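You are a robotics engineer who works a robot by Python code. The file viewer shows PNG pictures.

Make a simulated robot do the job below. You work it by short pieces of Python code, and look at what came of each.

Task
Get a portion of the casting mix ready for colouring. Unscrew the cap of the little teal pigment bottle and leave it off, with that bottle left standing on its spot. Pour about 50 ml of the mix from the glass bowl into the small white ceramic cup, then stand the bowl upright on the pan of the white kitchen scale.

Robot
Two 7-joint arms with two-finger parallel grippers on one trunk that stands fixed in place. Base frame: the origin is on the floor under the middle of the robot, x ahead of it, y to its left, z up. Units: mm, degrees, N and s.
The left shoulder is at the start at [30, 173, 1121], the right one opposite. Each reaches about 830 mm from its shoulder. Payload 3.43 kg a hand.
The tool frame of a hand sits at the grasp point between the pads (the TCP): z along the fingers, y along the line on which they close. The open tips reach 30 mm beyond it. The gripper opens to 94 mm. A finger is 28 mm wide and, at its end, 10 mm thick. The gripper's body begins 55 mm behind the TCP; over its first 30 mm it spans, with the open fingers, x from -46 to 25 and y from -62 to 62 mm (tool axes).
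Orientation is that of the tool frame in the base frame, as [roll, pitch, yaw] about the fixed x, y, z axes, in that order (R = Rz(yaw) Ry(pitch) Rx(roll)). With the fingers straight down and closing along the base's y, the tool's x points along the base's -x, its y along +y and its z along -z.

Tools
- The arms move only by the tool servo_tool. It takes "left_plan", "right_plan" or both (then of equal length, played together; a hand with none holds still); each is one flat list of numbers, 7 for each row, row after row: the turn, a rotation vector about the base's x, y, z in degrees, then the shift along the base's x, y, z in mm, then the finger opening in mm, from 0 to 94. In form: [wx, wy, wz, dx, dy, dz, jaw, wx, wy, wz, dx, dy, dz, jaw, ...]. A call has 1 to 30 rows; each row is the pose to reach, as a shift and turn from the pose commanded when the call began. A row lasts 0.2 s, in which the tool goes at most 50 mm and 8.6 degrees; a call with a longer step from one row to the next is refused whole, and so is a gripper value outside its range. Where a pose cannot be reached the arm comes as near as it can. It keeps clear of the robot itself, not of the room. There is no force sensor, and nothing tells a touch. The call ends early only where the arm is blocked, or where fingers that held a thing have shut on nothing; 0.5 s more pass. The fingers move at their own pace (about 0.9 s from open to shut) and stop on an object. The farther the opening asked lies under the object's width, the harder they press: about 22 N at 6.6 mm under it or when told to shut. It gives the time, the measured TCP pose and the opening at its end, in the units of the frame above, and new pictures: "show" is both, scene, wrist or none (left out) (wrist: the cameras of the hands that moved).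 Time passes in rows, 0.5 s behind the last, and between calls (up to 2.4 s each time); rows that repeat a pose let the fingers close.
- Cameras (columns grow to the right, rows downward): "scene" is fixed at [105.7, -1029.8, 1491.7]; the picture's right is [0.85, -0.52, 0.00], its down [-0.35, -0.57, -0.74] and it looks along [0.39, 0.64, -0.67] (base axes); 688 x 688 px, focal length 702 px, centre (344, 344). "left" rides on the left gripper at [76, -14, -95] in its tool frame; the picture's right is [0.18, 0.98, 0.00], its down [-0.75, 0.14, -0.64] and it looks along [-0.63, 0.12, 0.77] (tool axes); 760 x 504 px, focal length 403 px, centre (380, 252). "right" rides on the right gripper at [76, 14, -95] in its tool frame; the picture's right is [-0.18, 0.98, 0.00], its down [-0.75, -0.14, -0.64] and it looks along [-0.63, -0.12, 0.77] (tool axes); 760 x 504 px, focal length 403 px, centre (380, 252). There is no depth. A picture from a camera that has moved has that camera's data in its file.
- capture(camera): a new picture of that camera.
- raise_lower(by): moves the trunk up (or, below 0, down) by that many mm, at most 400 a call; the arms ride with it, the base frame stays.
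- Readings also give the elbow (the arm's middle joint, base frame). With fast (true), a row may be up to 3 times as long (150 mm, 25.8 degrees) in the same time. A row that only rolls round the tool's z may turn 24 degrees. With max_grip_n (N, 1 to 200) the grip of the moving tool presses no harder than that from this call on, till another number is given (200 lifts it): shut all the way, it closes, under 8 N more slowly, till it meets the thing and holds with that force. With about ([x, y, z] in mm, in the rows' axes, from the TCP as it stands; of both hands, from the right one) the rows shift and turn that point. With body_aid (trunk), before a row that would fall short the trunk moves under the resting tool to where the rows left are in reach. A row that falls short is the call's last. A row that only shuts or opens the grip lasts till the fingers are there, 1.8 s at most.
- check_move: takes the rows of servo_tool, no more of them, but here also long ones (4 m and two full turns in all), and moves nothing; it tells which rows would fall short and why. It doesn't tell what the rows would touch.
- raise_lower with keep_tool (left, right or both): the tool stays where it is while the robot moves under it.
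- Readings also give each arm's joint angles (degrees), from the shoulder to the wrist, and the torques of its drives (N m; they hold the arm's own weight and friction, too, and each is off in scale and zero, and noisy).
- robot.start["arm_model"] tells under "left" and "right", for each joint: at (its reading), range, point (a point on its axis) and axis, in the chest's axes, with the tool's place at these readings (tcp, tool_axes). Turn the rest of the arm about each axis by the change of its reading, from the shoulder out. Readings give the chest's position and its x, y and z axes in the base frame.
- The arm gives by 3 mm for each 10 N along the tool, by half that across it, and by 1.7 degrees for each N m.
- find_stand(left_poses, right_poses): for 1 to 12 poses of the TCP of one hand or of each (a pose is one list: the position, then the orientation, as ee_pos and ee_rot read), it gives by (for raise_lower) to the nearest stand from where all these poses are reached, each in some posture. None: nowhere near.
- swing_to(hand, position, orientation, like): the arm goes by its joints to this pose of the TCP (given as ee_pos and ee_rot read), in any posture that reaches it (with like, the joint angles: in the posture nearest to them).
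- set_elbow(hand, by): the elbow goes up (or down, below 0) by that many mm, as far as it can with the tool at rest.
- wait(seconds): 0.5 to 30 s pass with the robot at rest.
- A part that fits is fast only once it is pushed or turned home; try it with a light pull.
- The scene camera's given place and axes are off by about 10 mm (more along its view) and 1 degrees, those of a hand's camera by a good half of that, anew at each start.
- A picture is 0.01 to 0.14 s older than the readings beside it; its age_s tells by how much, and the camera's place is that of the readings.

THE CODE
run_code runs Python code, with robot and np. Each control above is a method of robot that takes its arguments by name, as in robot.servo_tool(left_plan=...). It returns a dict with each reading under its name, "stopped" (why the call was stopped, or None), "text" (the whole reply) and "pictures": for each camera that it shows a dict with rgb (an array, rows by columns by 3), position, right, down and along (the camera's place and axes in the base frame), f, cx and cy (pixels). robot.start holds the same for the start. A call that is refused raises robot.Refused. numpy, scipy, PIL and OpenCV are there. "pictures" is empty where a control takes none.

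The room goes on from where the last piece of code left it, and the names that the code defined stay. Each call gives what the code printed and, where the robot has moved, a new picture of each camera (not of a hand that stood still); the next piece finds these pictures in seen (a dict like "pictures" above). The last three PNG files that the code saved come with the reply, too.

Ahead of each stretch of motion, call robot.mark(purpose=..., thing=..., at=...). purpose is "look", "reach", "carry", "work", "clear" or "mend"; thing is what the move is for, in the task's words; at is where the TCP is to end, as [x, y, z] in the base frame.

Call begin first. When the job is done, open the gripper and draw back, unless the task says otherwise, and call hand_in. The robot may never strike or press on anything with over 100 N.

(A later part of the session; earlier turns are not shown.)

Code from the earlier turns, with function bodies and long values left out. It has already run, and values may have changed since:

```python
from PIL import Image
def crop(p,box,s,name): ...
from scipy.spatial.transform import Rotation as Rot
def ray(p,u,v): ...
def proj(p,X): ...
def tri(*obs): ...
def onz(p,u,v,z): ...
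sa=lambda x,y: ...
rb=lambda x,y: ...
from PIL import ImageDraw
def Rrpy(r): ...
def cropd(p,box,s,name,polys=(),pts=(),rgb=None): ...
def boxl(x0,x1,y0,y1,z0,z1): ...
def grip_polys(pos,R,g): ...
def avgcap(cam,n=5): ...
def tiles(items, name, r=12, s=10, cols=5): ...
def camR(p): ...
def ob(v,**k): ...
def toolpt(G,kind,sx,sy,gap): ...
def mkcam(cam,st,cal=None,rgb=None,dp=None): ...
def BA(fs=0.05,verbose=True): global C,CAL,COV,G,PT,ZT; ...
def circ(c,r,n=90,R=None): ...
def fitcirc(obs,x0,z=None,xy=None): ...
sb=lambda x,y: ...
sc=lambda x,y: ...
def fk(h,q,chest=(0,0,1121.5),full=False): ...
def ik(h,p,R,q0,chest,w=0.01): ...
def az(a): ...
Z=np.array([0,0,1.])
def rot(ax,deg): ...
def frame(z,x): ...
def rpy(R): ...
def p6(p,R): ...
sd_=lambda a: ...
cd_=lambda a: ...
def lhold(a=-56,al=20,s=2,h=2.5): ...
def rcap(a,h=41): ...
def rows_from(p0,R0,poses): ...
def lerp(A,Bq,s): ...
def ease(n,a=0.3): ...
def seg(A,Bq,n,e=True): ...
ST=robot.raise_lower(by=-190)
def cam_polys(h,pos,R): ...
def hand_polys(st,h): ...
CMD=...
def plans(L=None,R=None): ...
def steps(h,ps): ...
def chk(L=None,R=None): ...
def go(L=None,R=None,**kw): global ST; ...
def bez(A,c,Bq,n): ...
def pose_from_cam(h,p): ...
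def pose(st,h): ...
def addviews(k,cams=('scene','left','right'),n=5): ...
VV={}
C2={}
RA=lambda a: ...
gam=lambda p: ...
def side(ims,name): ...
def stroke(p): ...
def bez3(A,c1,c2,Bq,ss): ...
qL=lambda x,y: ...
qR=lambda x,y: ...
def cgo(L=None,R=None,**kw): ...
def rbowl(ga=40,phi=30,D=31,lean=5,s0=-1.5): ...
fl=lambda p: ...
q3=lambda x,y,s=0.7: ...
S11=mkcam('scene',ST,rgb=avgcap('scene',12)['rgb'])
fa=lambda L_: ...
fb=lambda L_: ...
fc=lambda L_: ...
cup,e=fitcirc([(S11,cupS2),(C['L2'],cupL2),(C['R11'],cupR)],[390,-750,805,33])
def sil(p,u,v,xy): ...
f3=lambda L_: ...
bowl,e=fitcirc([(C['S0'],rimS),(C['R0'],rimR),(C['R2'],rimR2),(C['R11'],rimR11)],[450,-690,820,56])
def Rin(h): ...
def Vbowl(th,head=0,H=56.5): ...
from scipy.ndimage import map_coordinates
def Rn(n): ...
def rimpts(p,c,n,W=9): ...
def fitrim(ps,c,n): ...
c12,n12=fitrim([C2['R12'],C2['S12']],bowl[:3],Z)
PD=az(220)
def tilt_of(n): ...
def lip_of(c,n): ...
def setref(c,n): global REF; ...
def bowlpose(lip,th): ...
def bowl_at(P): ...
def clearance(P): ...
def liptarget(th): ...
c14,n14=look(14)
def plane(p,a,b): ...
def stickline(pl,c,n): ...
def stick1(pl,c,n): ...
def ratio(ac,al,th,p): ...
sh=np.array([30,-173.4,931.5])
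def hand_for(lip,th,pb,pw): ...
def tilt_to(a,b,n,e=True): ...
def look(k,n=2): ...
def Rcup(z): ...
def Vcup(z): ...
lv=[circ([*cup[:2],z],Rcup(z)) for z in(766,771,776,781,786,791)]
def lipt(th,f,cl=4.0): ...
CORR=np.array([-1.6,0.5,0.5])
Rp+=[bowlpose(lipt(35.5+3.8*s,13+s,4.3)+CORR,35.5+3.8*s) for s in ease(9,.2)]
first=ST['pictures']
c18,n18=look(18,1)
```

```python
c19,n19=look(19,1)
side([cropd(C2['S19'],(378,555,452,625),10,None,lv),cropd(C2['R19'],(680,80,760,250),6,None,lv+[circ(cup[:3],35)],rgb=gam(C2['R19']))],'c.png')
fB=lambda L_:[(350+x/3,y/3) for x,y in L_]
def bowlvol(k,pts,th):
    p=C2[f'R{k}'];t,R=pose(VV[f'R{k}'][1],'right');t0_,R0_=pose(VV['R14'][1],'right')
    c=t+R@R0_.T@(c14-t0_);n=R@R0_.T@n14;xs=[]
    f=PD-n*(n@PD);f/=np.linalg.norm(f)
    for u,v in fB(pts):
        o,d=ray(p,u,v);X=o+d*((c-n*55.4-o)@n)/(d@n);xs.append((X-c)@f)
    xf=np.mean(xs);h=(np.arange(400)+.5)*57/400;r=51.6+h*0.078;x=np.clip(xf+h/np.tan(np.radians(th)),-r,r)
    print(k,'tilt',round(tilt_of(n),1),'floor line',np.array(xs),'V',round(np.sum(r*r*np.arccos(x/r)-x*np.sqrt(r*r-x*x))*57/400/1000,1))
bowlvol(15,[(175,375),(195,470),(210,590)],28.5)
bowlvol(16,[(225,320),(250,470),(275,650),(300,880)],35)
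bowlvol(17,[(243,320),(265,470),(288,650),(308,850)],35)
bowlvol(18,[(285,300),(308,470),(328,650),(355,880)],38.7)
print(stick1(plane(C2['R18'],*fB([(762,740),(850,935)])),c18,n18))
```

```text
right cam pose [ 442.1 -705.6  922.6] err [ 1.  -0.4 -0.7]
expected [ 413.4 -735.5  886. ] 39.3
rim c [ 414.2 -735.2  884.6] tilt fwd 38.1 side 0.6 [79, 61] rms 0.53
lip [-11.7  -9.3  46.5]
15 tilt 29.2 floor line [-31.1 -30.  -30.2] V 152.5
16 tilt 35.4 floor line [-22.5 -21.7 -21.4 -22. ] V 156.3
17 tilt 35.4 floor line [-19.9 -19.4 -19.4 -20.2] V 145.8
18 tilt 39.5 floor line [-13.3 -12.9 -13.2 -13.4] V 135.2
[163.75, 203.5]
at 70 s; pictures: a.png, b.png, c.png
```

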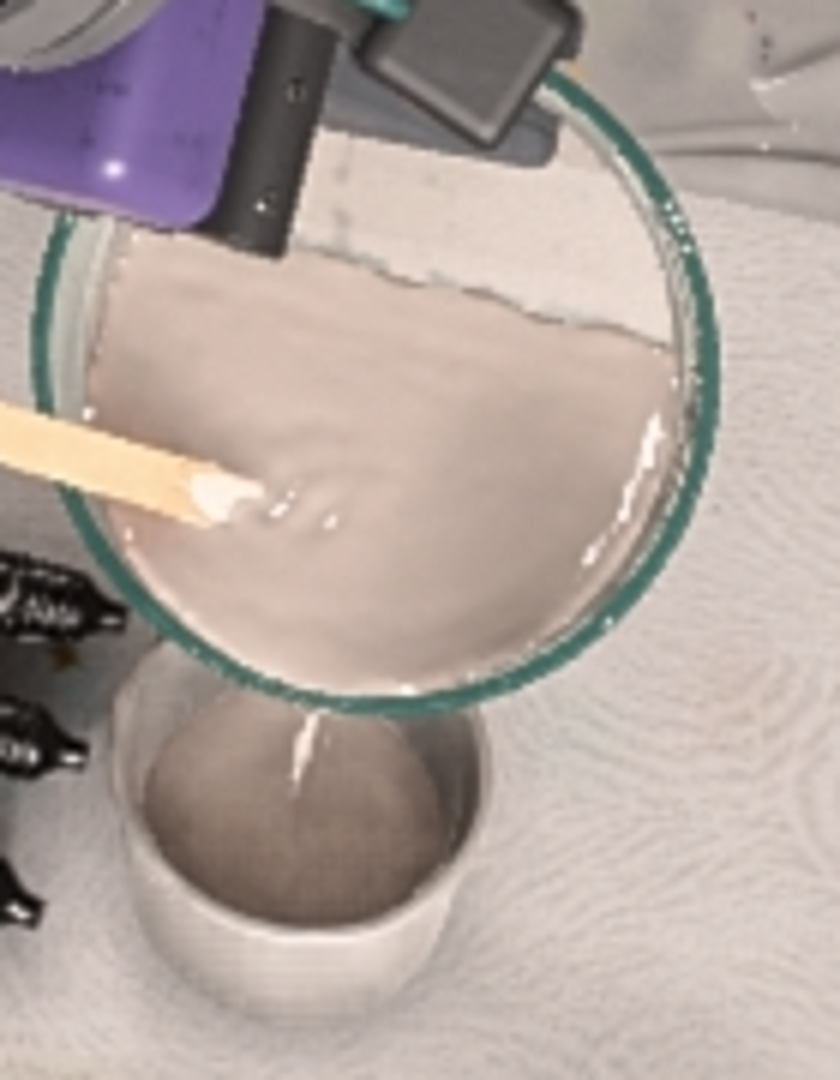

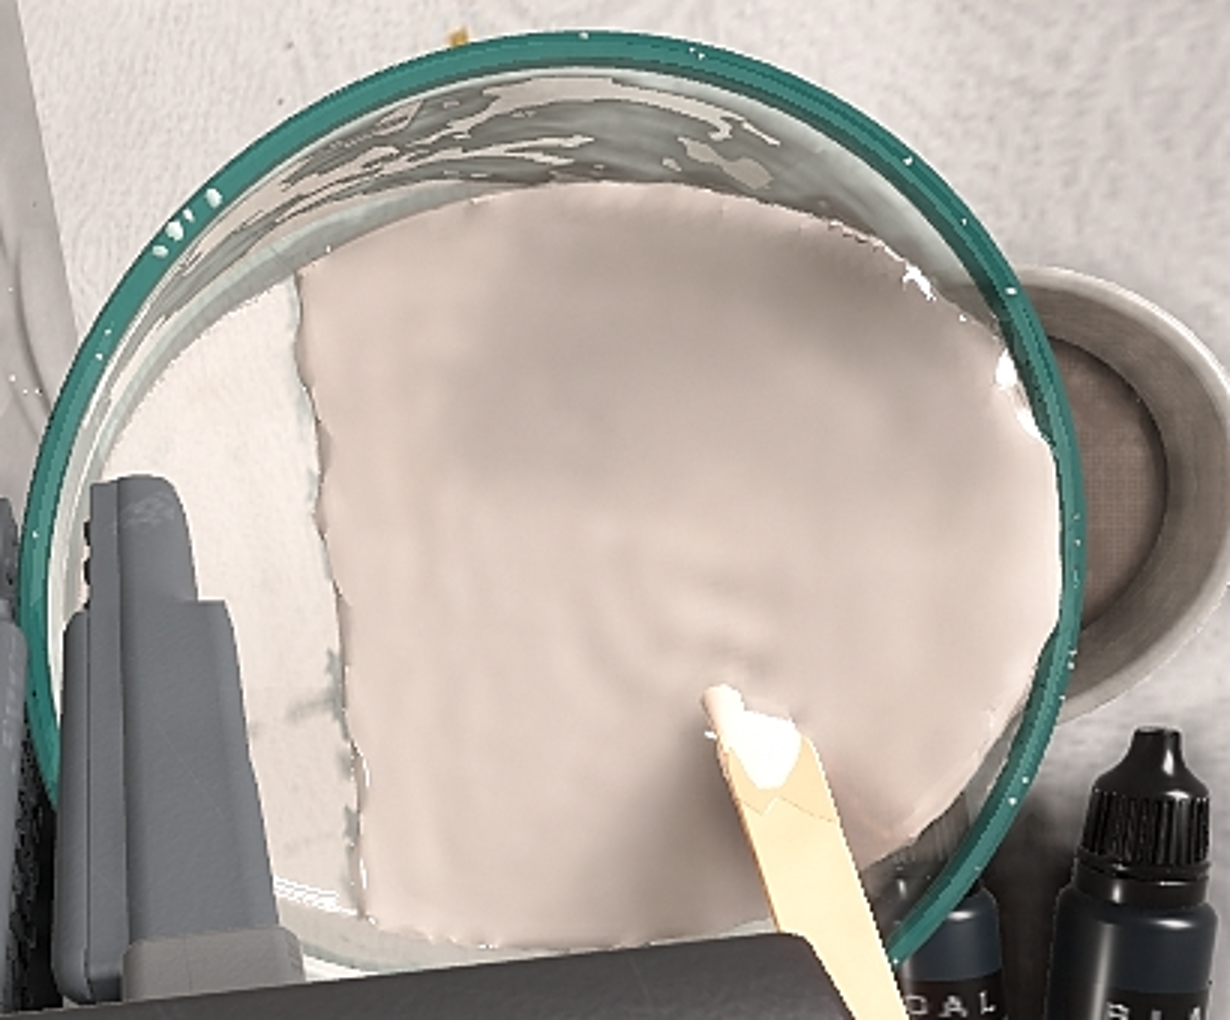

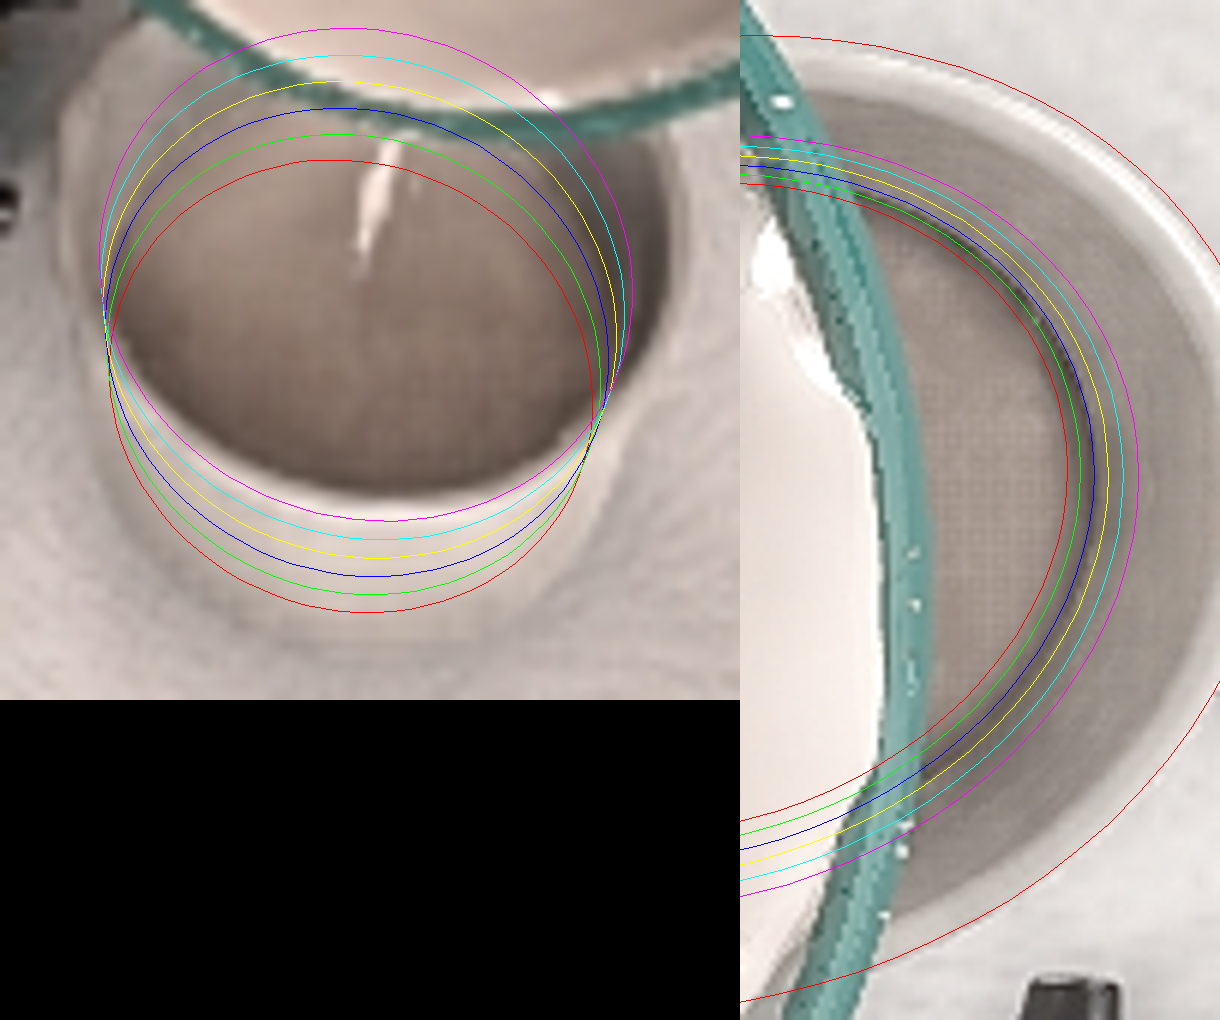

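```python
bowlvol(19,[(299,300),(322,470),(345,650),(365,880)],38.7)
Rp=[bowlpose(lipt(39.3+3*s,14,4.3)+CORR,39.3+3*s) for s in ease(7,.2)]
robot.mark(purpose='work',thing='pour the mix from the glass bowl into the small white ceramic cup',at=fl(Rp[-1][0]))
cgo(None,Rp)
c20,n20=look(20,1)
def lvl(k): side([cropd(C2[f'S{k}'],(378,555,452,625),10,None,lv),cropd(C2[f'R{k}'],(680,80,760,250),6,None,lv+[circ(cup[:3],35)],rgb=gam(C2[f'R{k}']))],'c.png')
lvl(20)
```

```text
19 tilt 39.5 floor line [-11.1 -10.7 -10.5 -11.7] V 124.9
t 71.7 stopped None chest [-0.5, 0.2, 931.7]
left [ 392.  -255.1  834.3] err [ 0.  -0.1 -0.7] [-0.1 -0.2 -0.3] gap 60.5 
   q [1.9, 78.2, 57.5, 120.9, 17.1, -60.0, 97.0] tau [-4.89, -12.78, 6.29, -1.54, -0.81, -0.01, -0.04]
right [ 438.7 -709.6  925.3] err [ 0.7 -1.8 -0.8] [ 0.1  0.2 -0.3] gap 8.1 
   q [83.5, 56.4, 89.9, 43.4, -56.3, 64.9, -163.4] tau [-3.71, -20.04, 8.25, -1.04, 0.78, -1.08, -0.04]
right cam pose [ 439.  -708.6  926.6] err [ 1.  -0.8  0.5]
expected [ 411.9 -736.8  886.6] 42.29999999999999
rim c [ 412.4 -737.6  886.1] tilt fwd 41.7 side 1.7 [72, 61] rms 1.36
lip [-10.9 -11.   45.2]
at 72 s; pictures: scene, right, a.png, b.png, c.png
```

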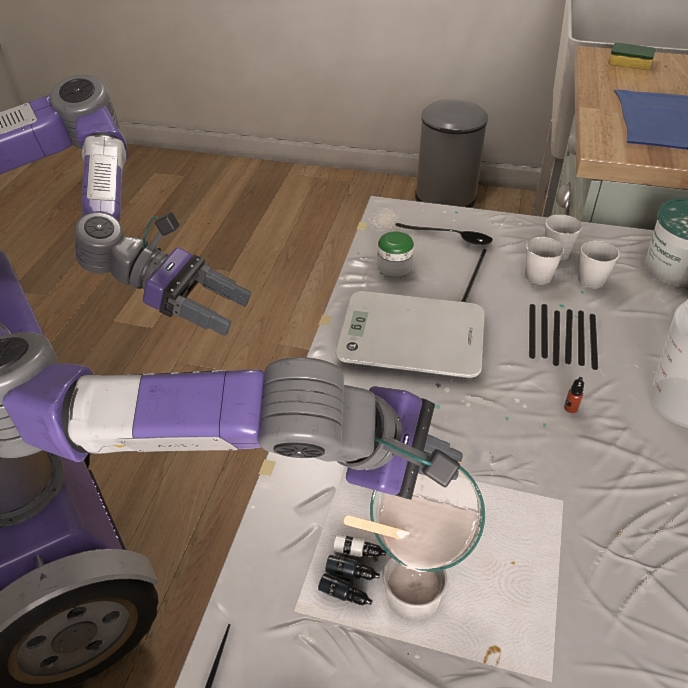

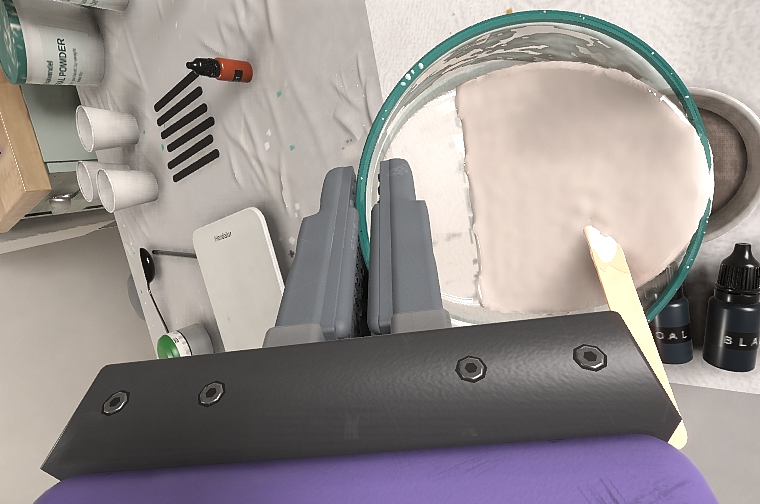

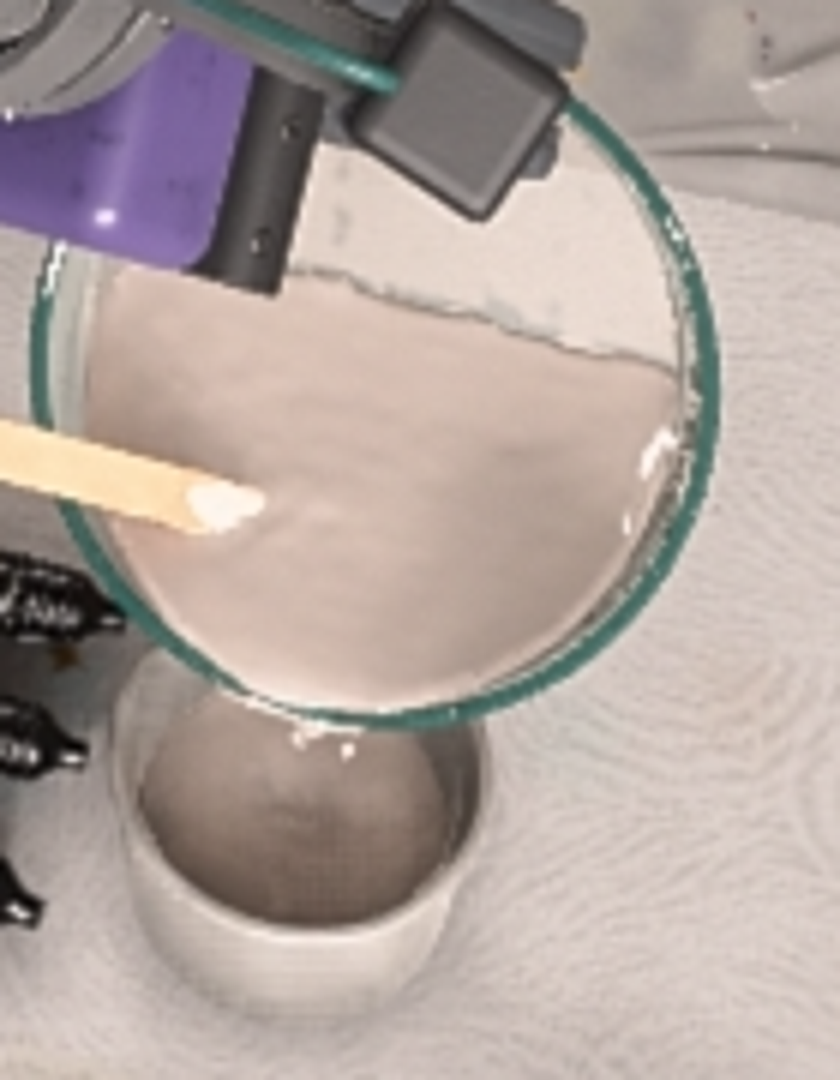

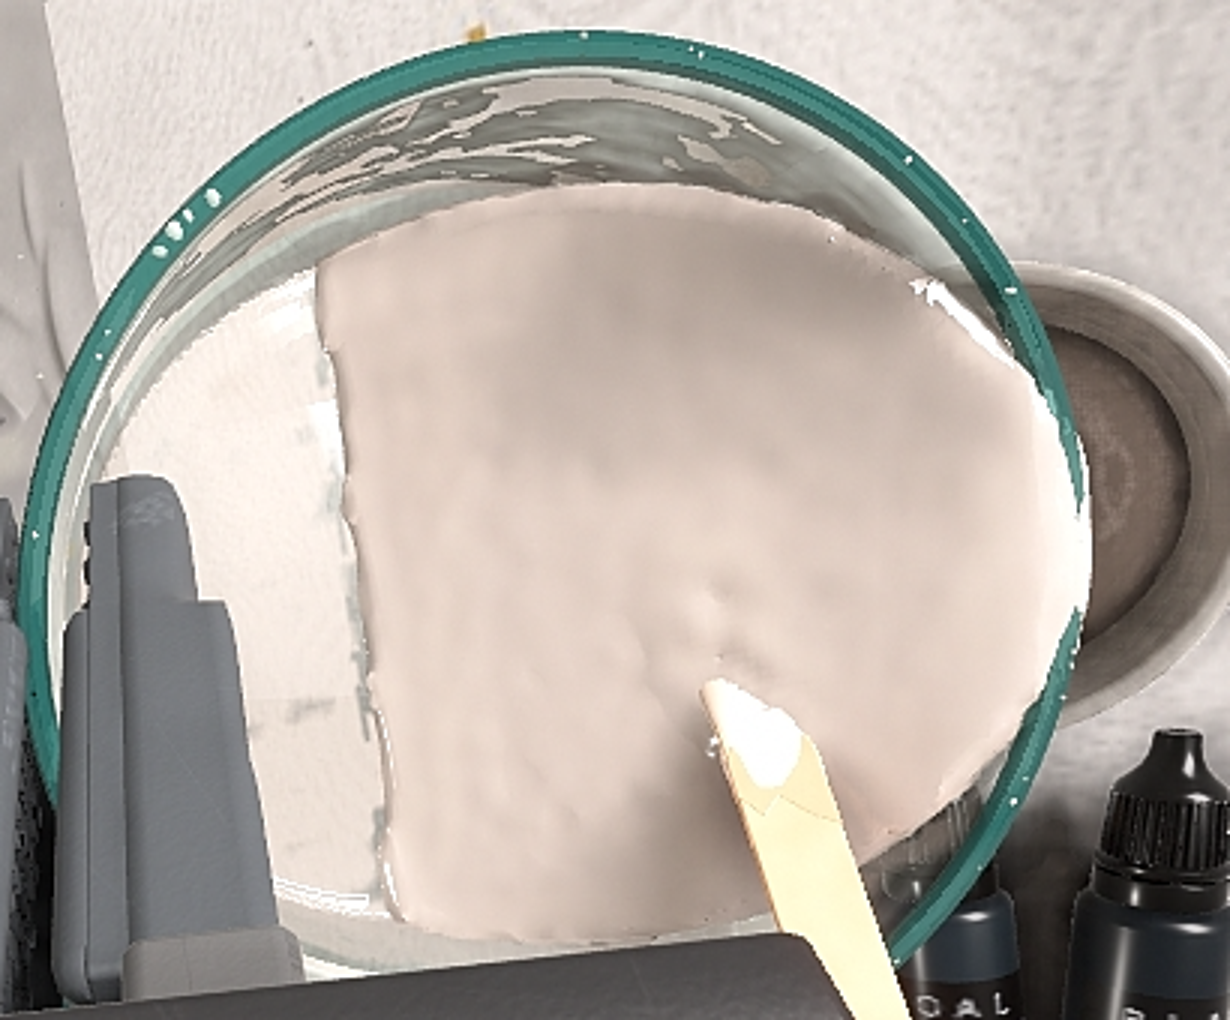

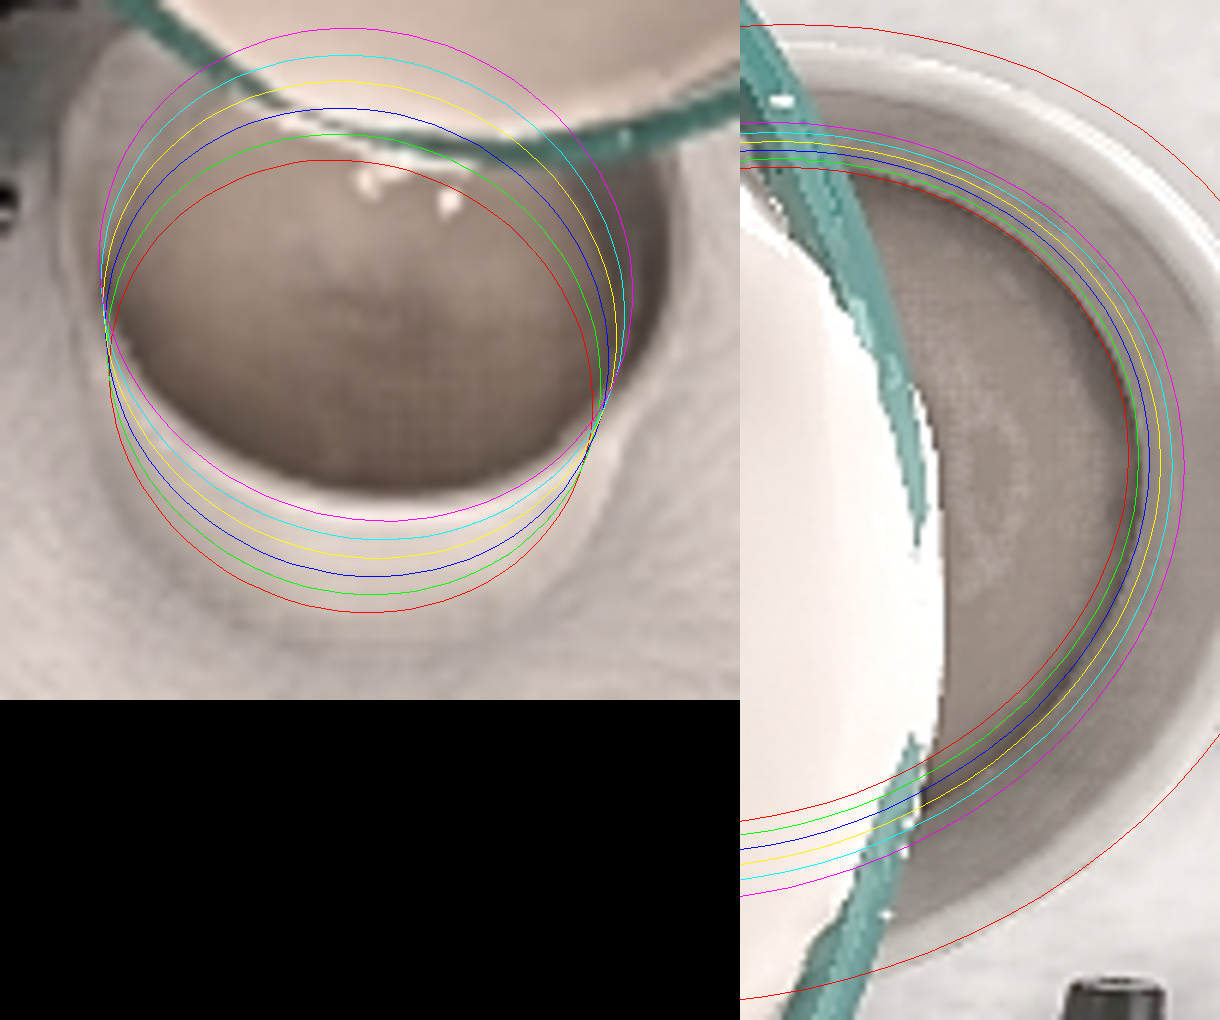

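```python
c21,n21=look(21,2);lvl(21)
```

```text
right cam pose [ 439.2 -708.4  926.6] err [ 1.2 -0.6  0.6]
expected [ 411.9 -736.8  886.6] 42.29999999999999
rim c [ 412.7 -737.4  886. ] tilt fwd 41.3 side 1.7 [81, 63] rms 1.29
lip [-10.8 -11.   45.4]
at 75 s; pictures: a.png, b.png, c.png
```

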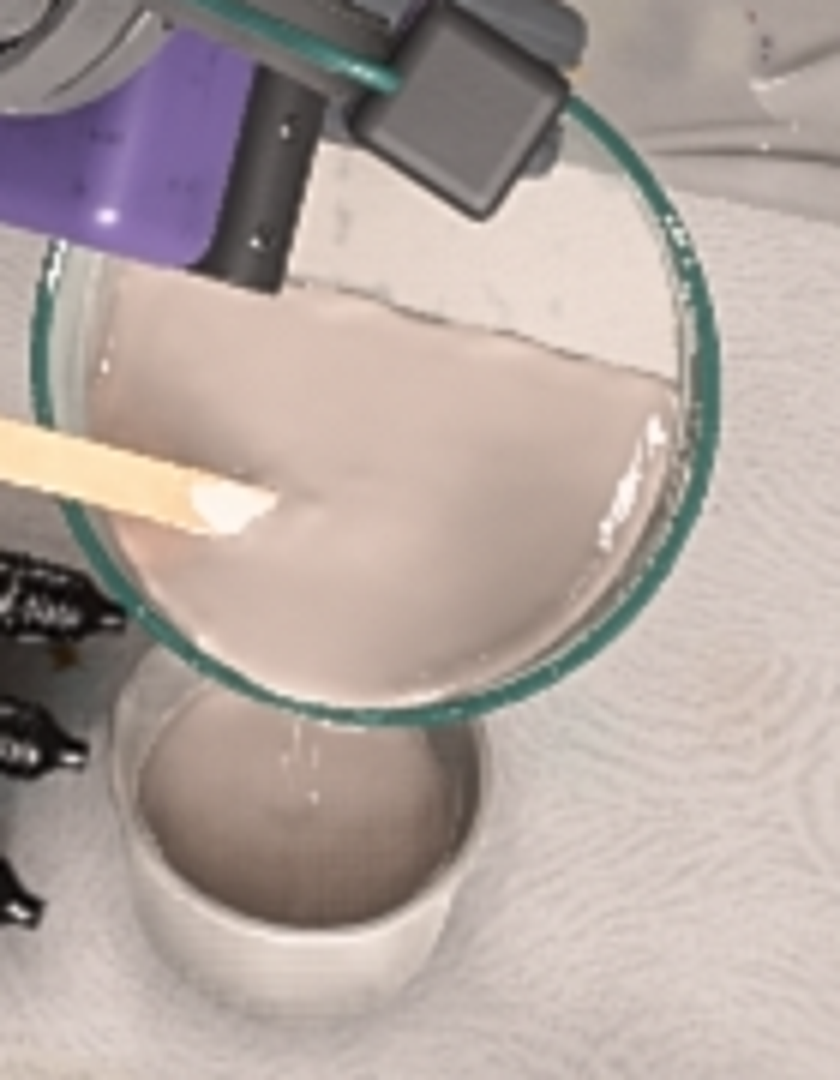

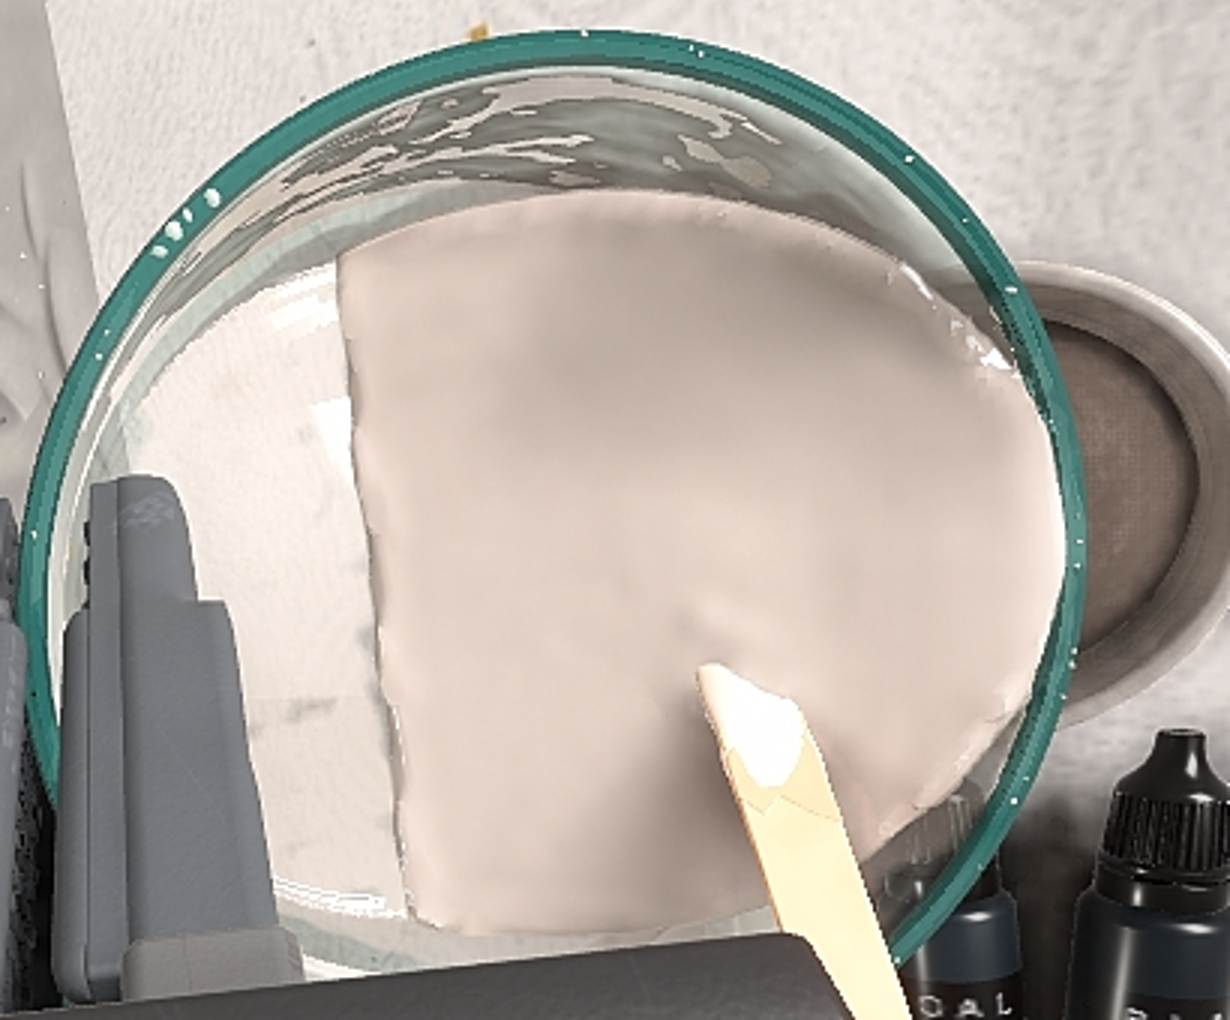

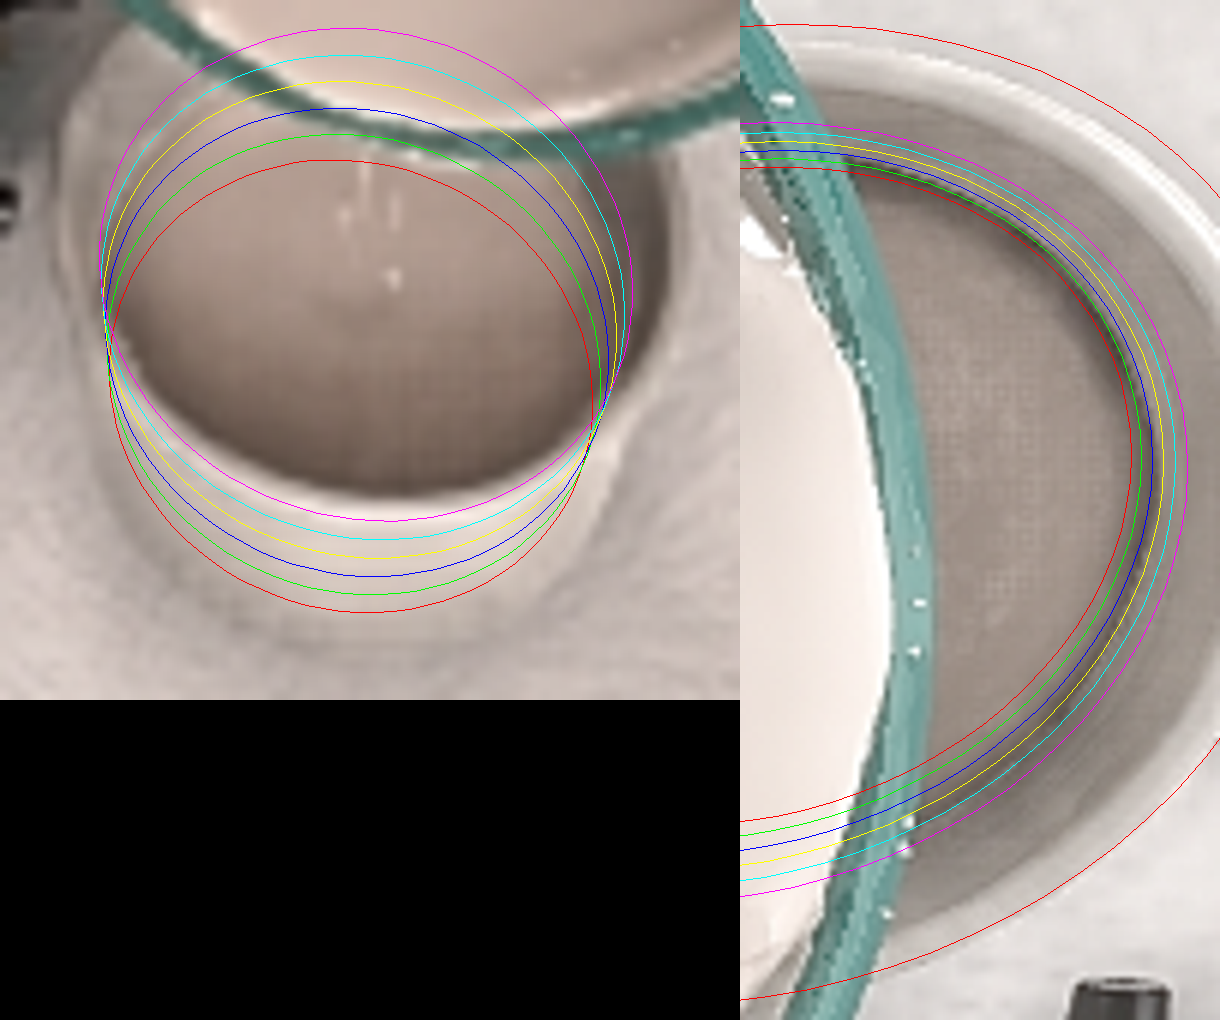

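```python
addviews(22,('scene','right'),n=4)
bowlvol(21,[(341,300),(360,470),(380,650),(404,880)],41.7)
def bowlvol2(k,pts,th):
    p=C2[f'R{k}'];t,R=pose(VV[f'R{k}'][1],'right');t0_,R0_=pose(VV['R14'][1],'right')
    c,n=fitrim([p],t+R@R0_.T@(c14-t0_),R@R0_.T@n14);f=PD-n*(n@PD);f/=np.linalg.norm(f);xs=[]
    for u,v in fB(pts):
        o,d=ray(p,u,v);hs=np.arange(-55,8,.1);X=o+d[None]*(((c-o)@n+hs)/(d@n))[:,None]-c
        e=np.abs(np.linalg.norm(X-hs[:,None]*n,axis=1)-(51.6+(hs+55.4)*.078));i=np.argmin(e);xs.append(X[i]@f-(hs[i]+55.4)/np.tan(np.radians(th)))
    xf=np.median(xs);h=(np.arange(400)+.5)*57/400;r=51.6+h*0.078;x=np.clip(xf+h/np.tan(np.radians(th)),-r,r)
    print(k,np.array(xs),'V',round(np.sum(r*r*np.arccos(x/r)-x*np.sqrt(r*r-x*x))*57/400/1000,1))
bowlvol2(15,[(400,198),(600,175),(750,205),(900,295),(1018,520),(985,690),(900,808),(780,905)],28.5)
bowlvol2(21,[(450,215),(620,188),(780,213),(900,262),(1020,380),(1000,740),(900,832),(760,912)],41.7)
def unwrap(p,a0,a1):
    zs=np.arange(800,764,-.1);As=np.arange(a0,a1,.2)
    X=np.array([np.c_[cup[0]+Rcup(z)*cd_(As),cup[1]+Rcup(z)*sd_(As),z+0*As] for z in zs]);uv=proj(p,X)
    im=np.stack([map_coordinates(p['rgb'][...,k].astype(float),[uv[...,1]-.5,uv[...,0]-.5],order=3) for k in range(3)],-1)
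    im=Image.fromarray(np.clip((im-50)*1.5,0,255).astype(np.uint8));d=ImageDraw.Draw(im)
    for z in range(766,800,5):
        y=(800-z)*10
        for x in range(0,im.width,100): d.line((x,y,x+8,y),fill='red')
        d.text((12,y-5),str(z),fill='blue')
    return im
def stack(ims,name):
    o=Image.new('RGB',(max(i.width for i in ims),sum(i.height+4 for i in ims)));y=0
    for i in ims:o.paste(i,(0,y));y+=i.height+4
    o.save(name)
stack([unwrap(p,-45,135) for p in(S11,C2['S19'],C2['S22'])],'a.png')
cropd(C2['R22'],(350,0,760,340),3,'b.png')
```

```text
right cam pose [ 439.2 -708.4  926.6] err [ 1.2 -0.7  0.6]
21 tilt 42.3 floor line [-5.  -5.  -5.1 -5.4] V 111.1
rim c [ 442.6 -714.   871.4] tilt fwd 28.6 side -0.2 [81] rms 0.47
15 [-43.  -38.5 -37.9 -37.4 -38.6 -37.7 -36.6 -38.7] V 186.1
rim c [ 412.1 -736.8  887.2] tilt fwd 41.5 side 0.3 [79] rms 0.57
21 [ -7.8 -10.4  -9.   -9.2  -8.   -8.4  -8.1 -10.4] V 128.3
at 77 s; pictures: a.png, b.png
```

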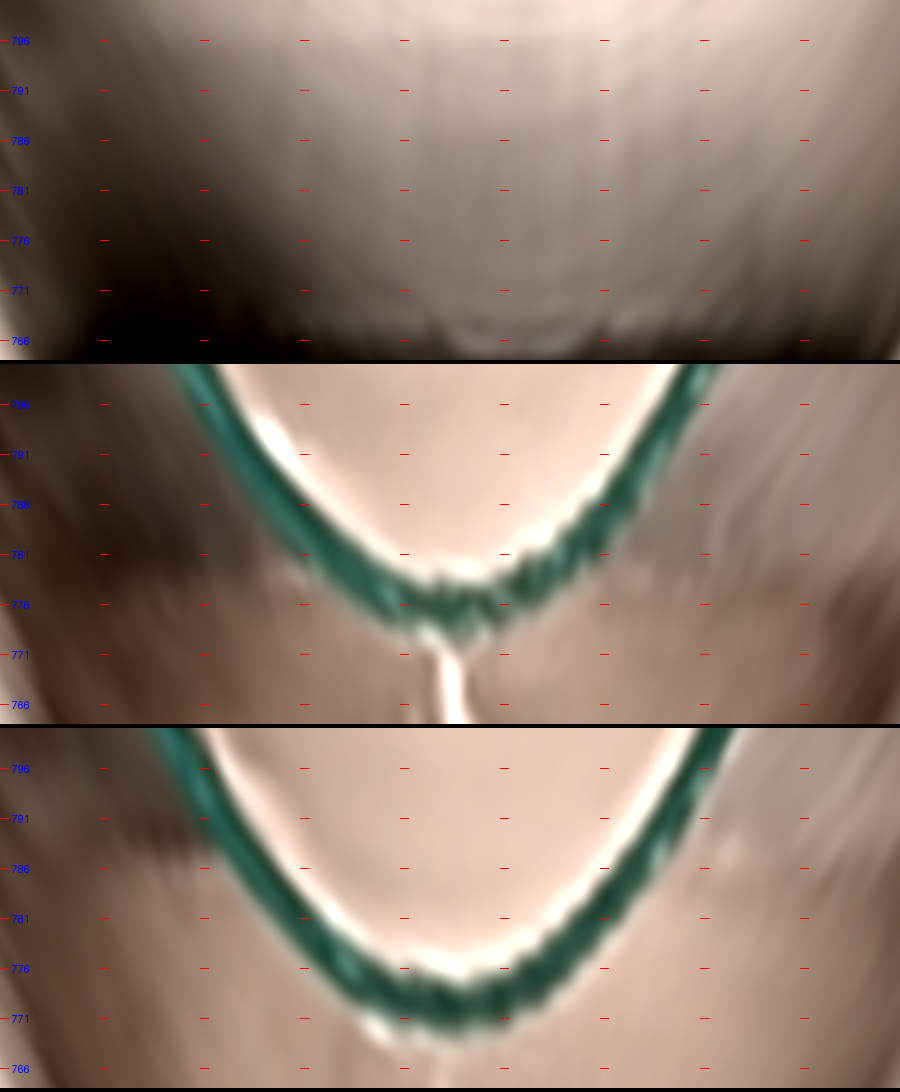

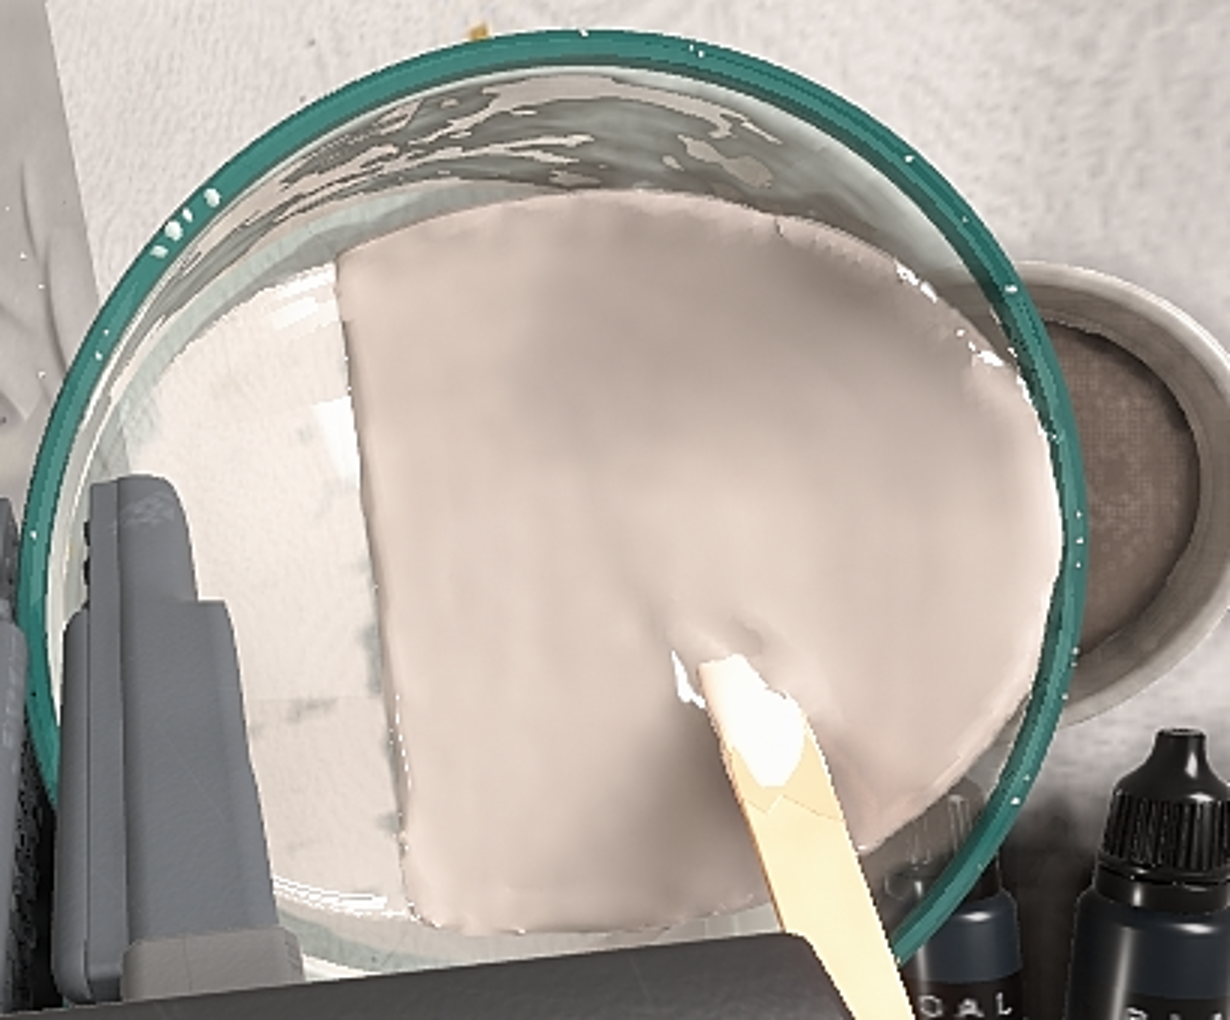

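```python
Rp=[]
for s in ease(20,.35):
    th=42.3+(0.8-42.3)*s;Rp.append(bowlpose(lipt(th,14-10*s*s,4.3+4*s)+CORR,th))
print(np.array([np.r_[lip_of(*bowl_at(P))-cup[:3],clearance(P),np.linalg.norm(P[0]-P[1]@Z*205-sh)] for P in Rp[::3]]))
robot.mark(purpose='work',thing='end the pour from the glass bowl',at=fl(Rp[-1][0]))
cgo(None,Rp)
c23,n23=look(23,2)
```

```text
[[-12.3  -8.5  45.6   4.8 806.2 600.5]
 [-12.2  -8.5  48.5   5.3 806.  597.9]
 [-11.6  -8.   53.3   5.9 806.1 593.7]
 [-10.3  -7.   58.3   6.6 806.8 589.6]
 [ -8.5  -5.5  62.7   7.4 808.2 586.1]
 [ -6.3  -3.5  66.3   8.3 810.  583.7]
 [ -4.9  -2.3  67.9   8.8 811.1 582.7]]
t 81.8 stopped None chest [-0.5, 0.3, 932.1]
left [ 392.1 -255.   834.4] err [ 0.1  0.  -0.6] [-0.1 -0.2 -0.3] gap 60.5 
   q [1.9, 78.3, 57.4, 120.9, 17.0, -60.0, 97.0] tau [-4.89, -12.72, 6.26, -1.41, -0.77, 0.02, 0.01]
right [ 472.  -681.7  875.6] err [ 2.2 -0.6  0.1] [ 0.2 -0.1 -0.1] gap 8.1 
   q [68.2, 49.9, 65.3, 54.6, -84.6, 66.8, -148.0] tau [-4.49, -20.17, 6.92, -3.86, -0.93, -0.59, -0.08]
right cam pose [ 471.2 -681.2  875.5] err [ 1.4 -0.1  0.1]
expected [ 431.1 -720.7  871.5] 0.7999999999999908
rim c [ 431.6 -720.7  871.5] tilt fwd 0.7 side 0.8 [82, 34] rms 0.58
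lip [-4.1 -2.1 68.2]
at 82 s; pictures: scene, right, a.png, b.png
```

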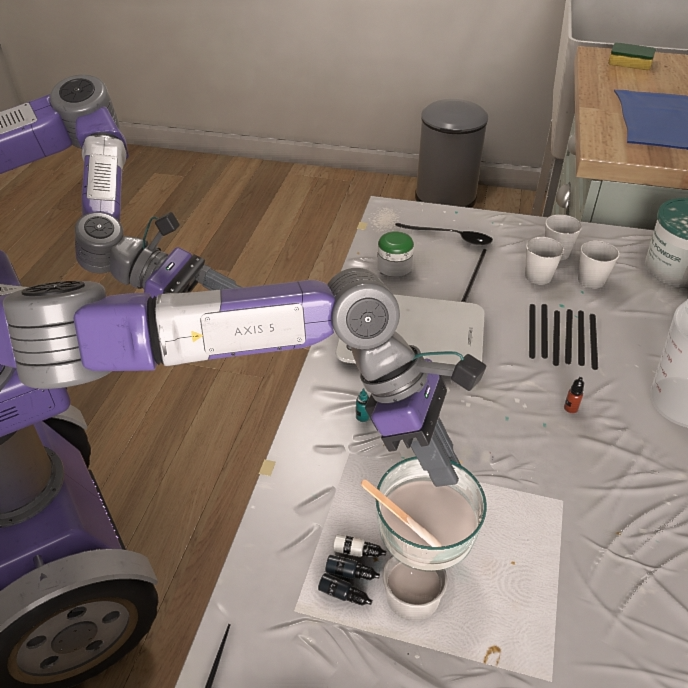

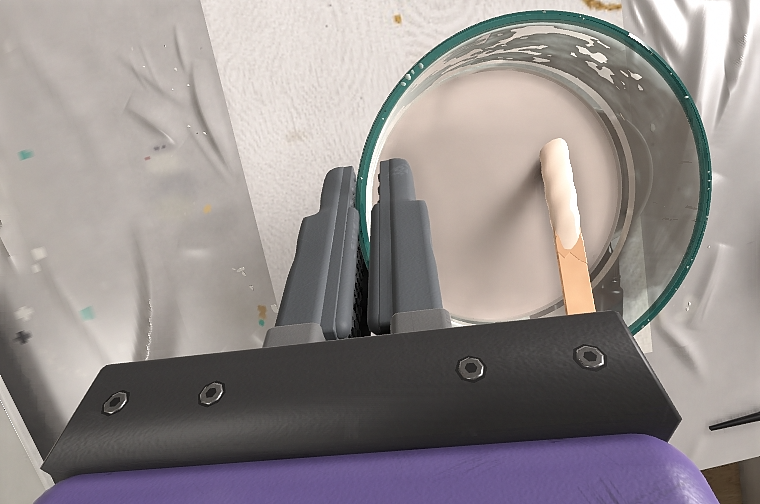

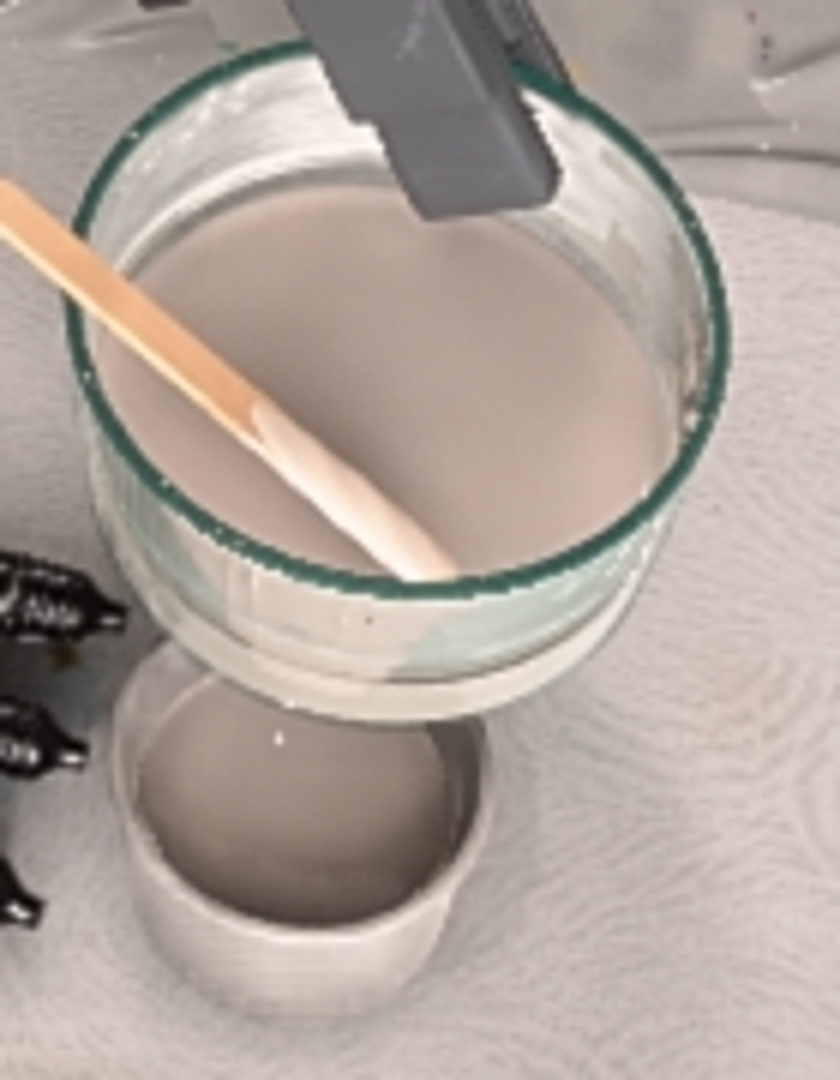

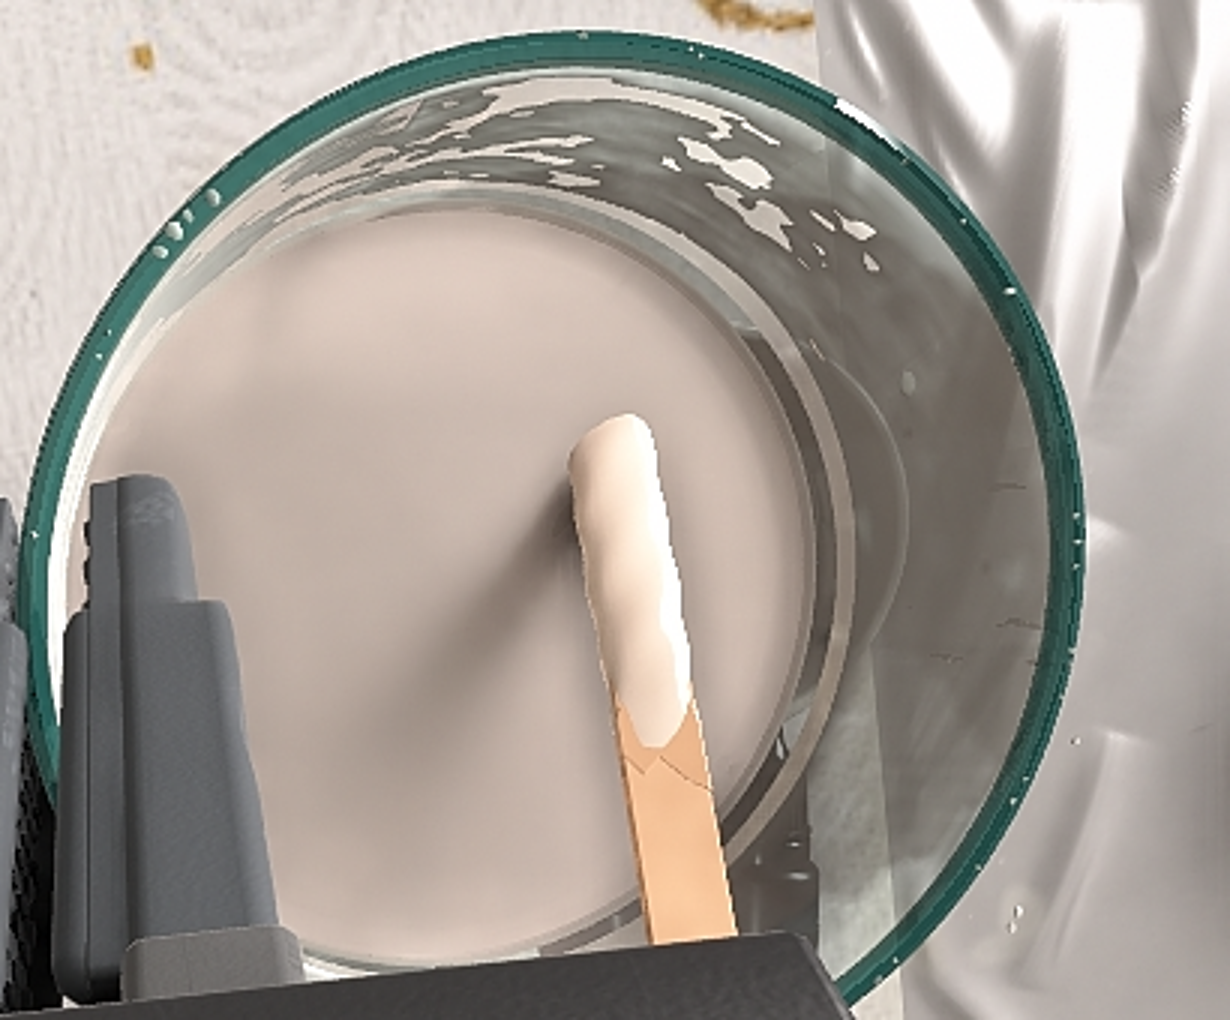

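```python
addviews(24,('scene','right'),n=4)
def unwrapb(p,c,n,a0=0,a1=360):
    T=Rot.align_vectors([n],[Z])[0].as_matrix();hs=np.arange(-22,-50,-.1);As=np.arange(a0,a1,.3)
    X=np.array([np.c_[(51.9+(h+55.4)*.078)*cd_(As),(51.9+(h+55.4)*.078)*sd_(As),h+0*As] for h in hs])@T.T+c;uv=proj(p,X)
    im=np.stack([map_coordinates(p['rgb'][...,k].astype(float),[uv[...,1]-.5,uv[...,0]-.5],order=3) for k in range(3)],-1)
    im=Image.fromarray(np.clip((im-70)*1.5,0,255).astype(np.uint8));d=ImageDraw.Draw(im)
    for h in range(-48,-22,2):
        y=(-22-h)*10
        for x in range(0,im.width,100): d.line((x,y,x+8,y),fill='red')
        d.text((12,y-5),str(h),fill='blue');d.text((612,y-5),str(h),fill='blue')
    return im
ims=[]
for k,c,n in((12,c12,n12),(24,c23,n23)):
    ims.append(unwrapb(C2[f'R{k}'],*fitrim([C2[f'R{k}']],c,n)))
ims.append(unwrapb(S11,bowl[:3],Z,-120,240))
cS,_=fitcirc([(C2['S24'],rimpts(C2['S24'],c23,n23))],np.r_[c23,57.7],z=c23[2]-.5);print(cS)
ims.append(unwrapb(C2['S24'],cS[:3],Z,-120,240))
stack(ims,'a.png')
stack([unwrap(p,-45,135) for p in(S11,C2['S24'])],'b.png')
```

```text
right cam pose [ 471.2 -681.2  875.4] err [ 1.4 -0.1 -0. ]
rim c [ 468.3 -693.   820.1] tilt fwd -0.7 side 0.5 [82] rms 0.55
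rim c [ 431.4 -720.   871.8] tilt fwd 0.8 side -0.1 [81] rms 0.54
[ 431.9 -720.5  871.    58.3]
at 85 s; pictures: a.png, b.png
```

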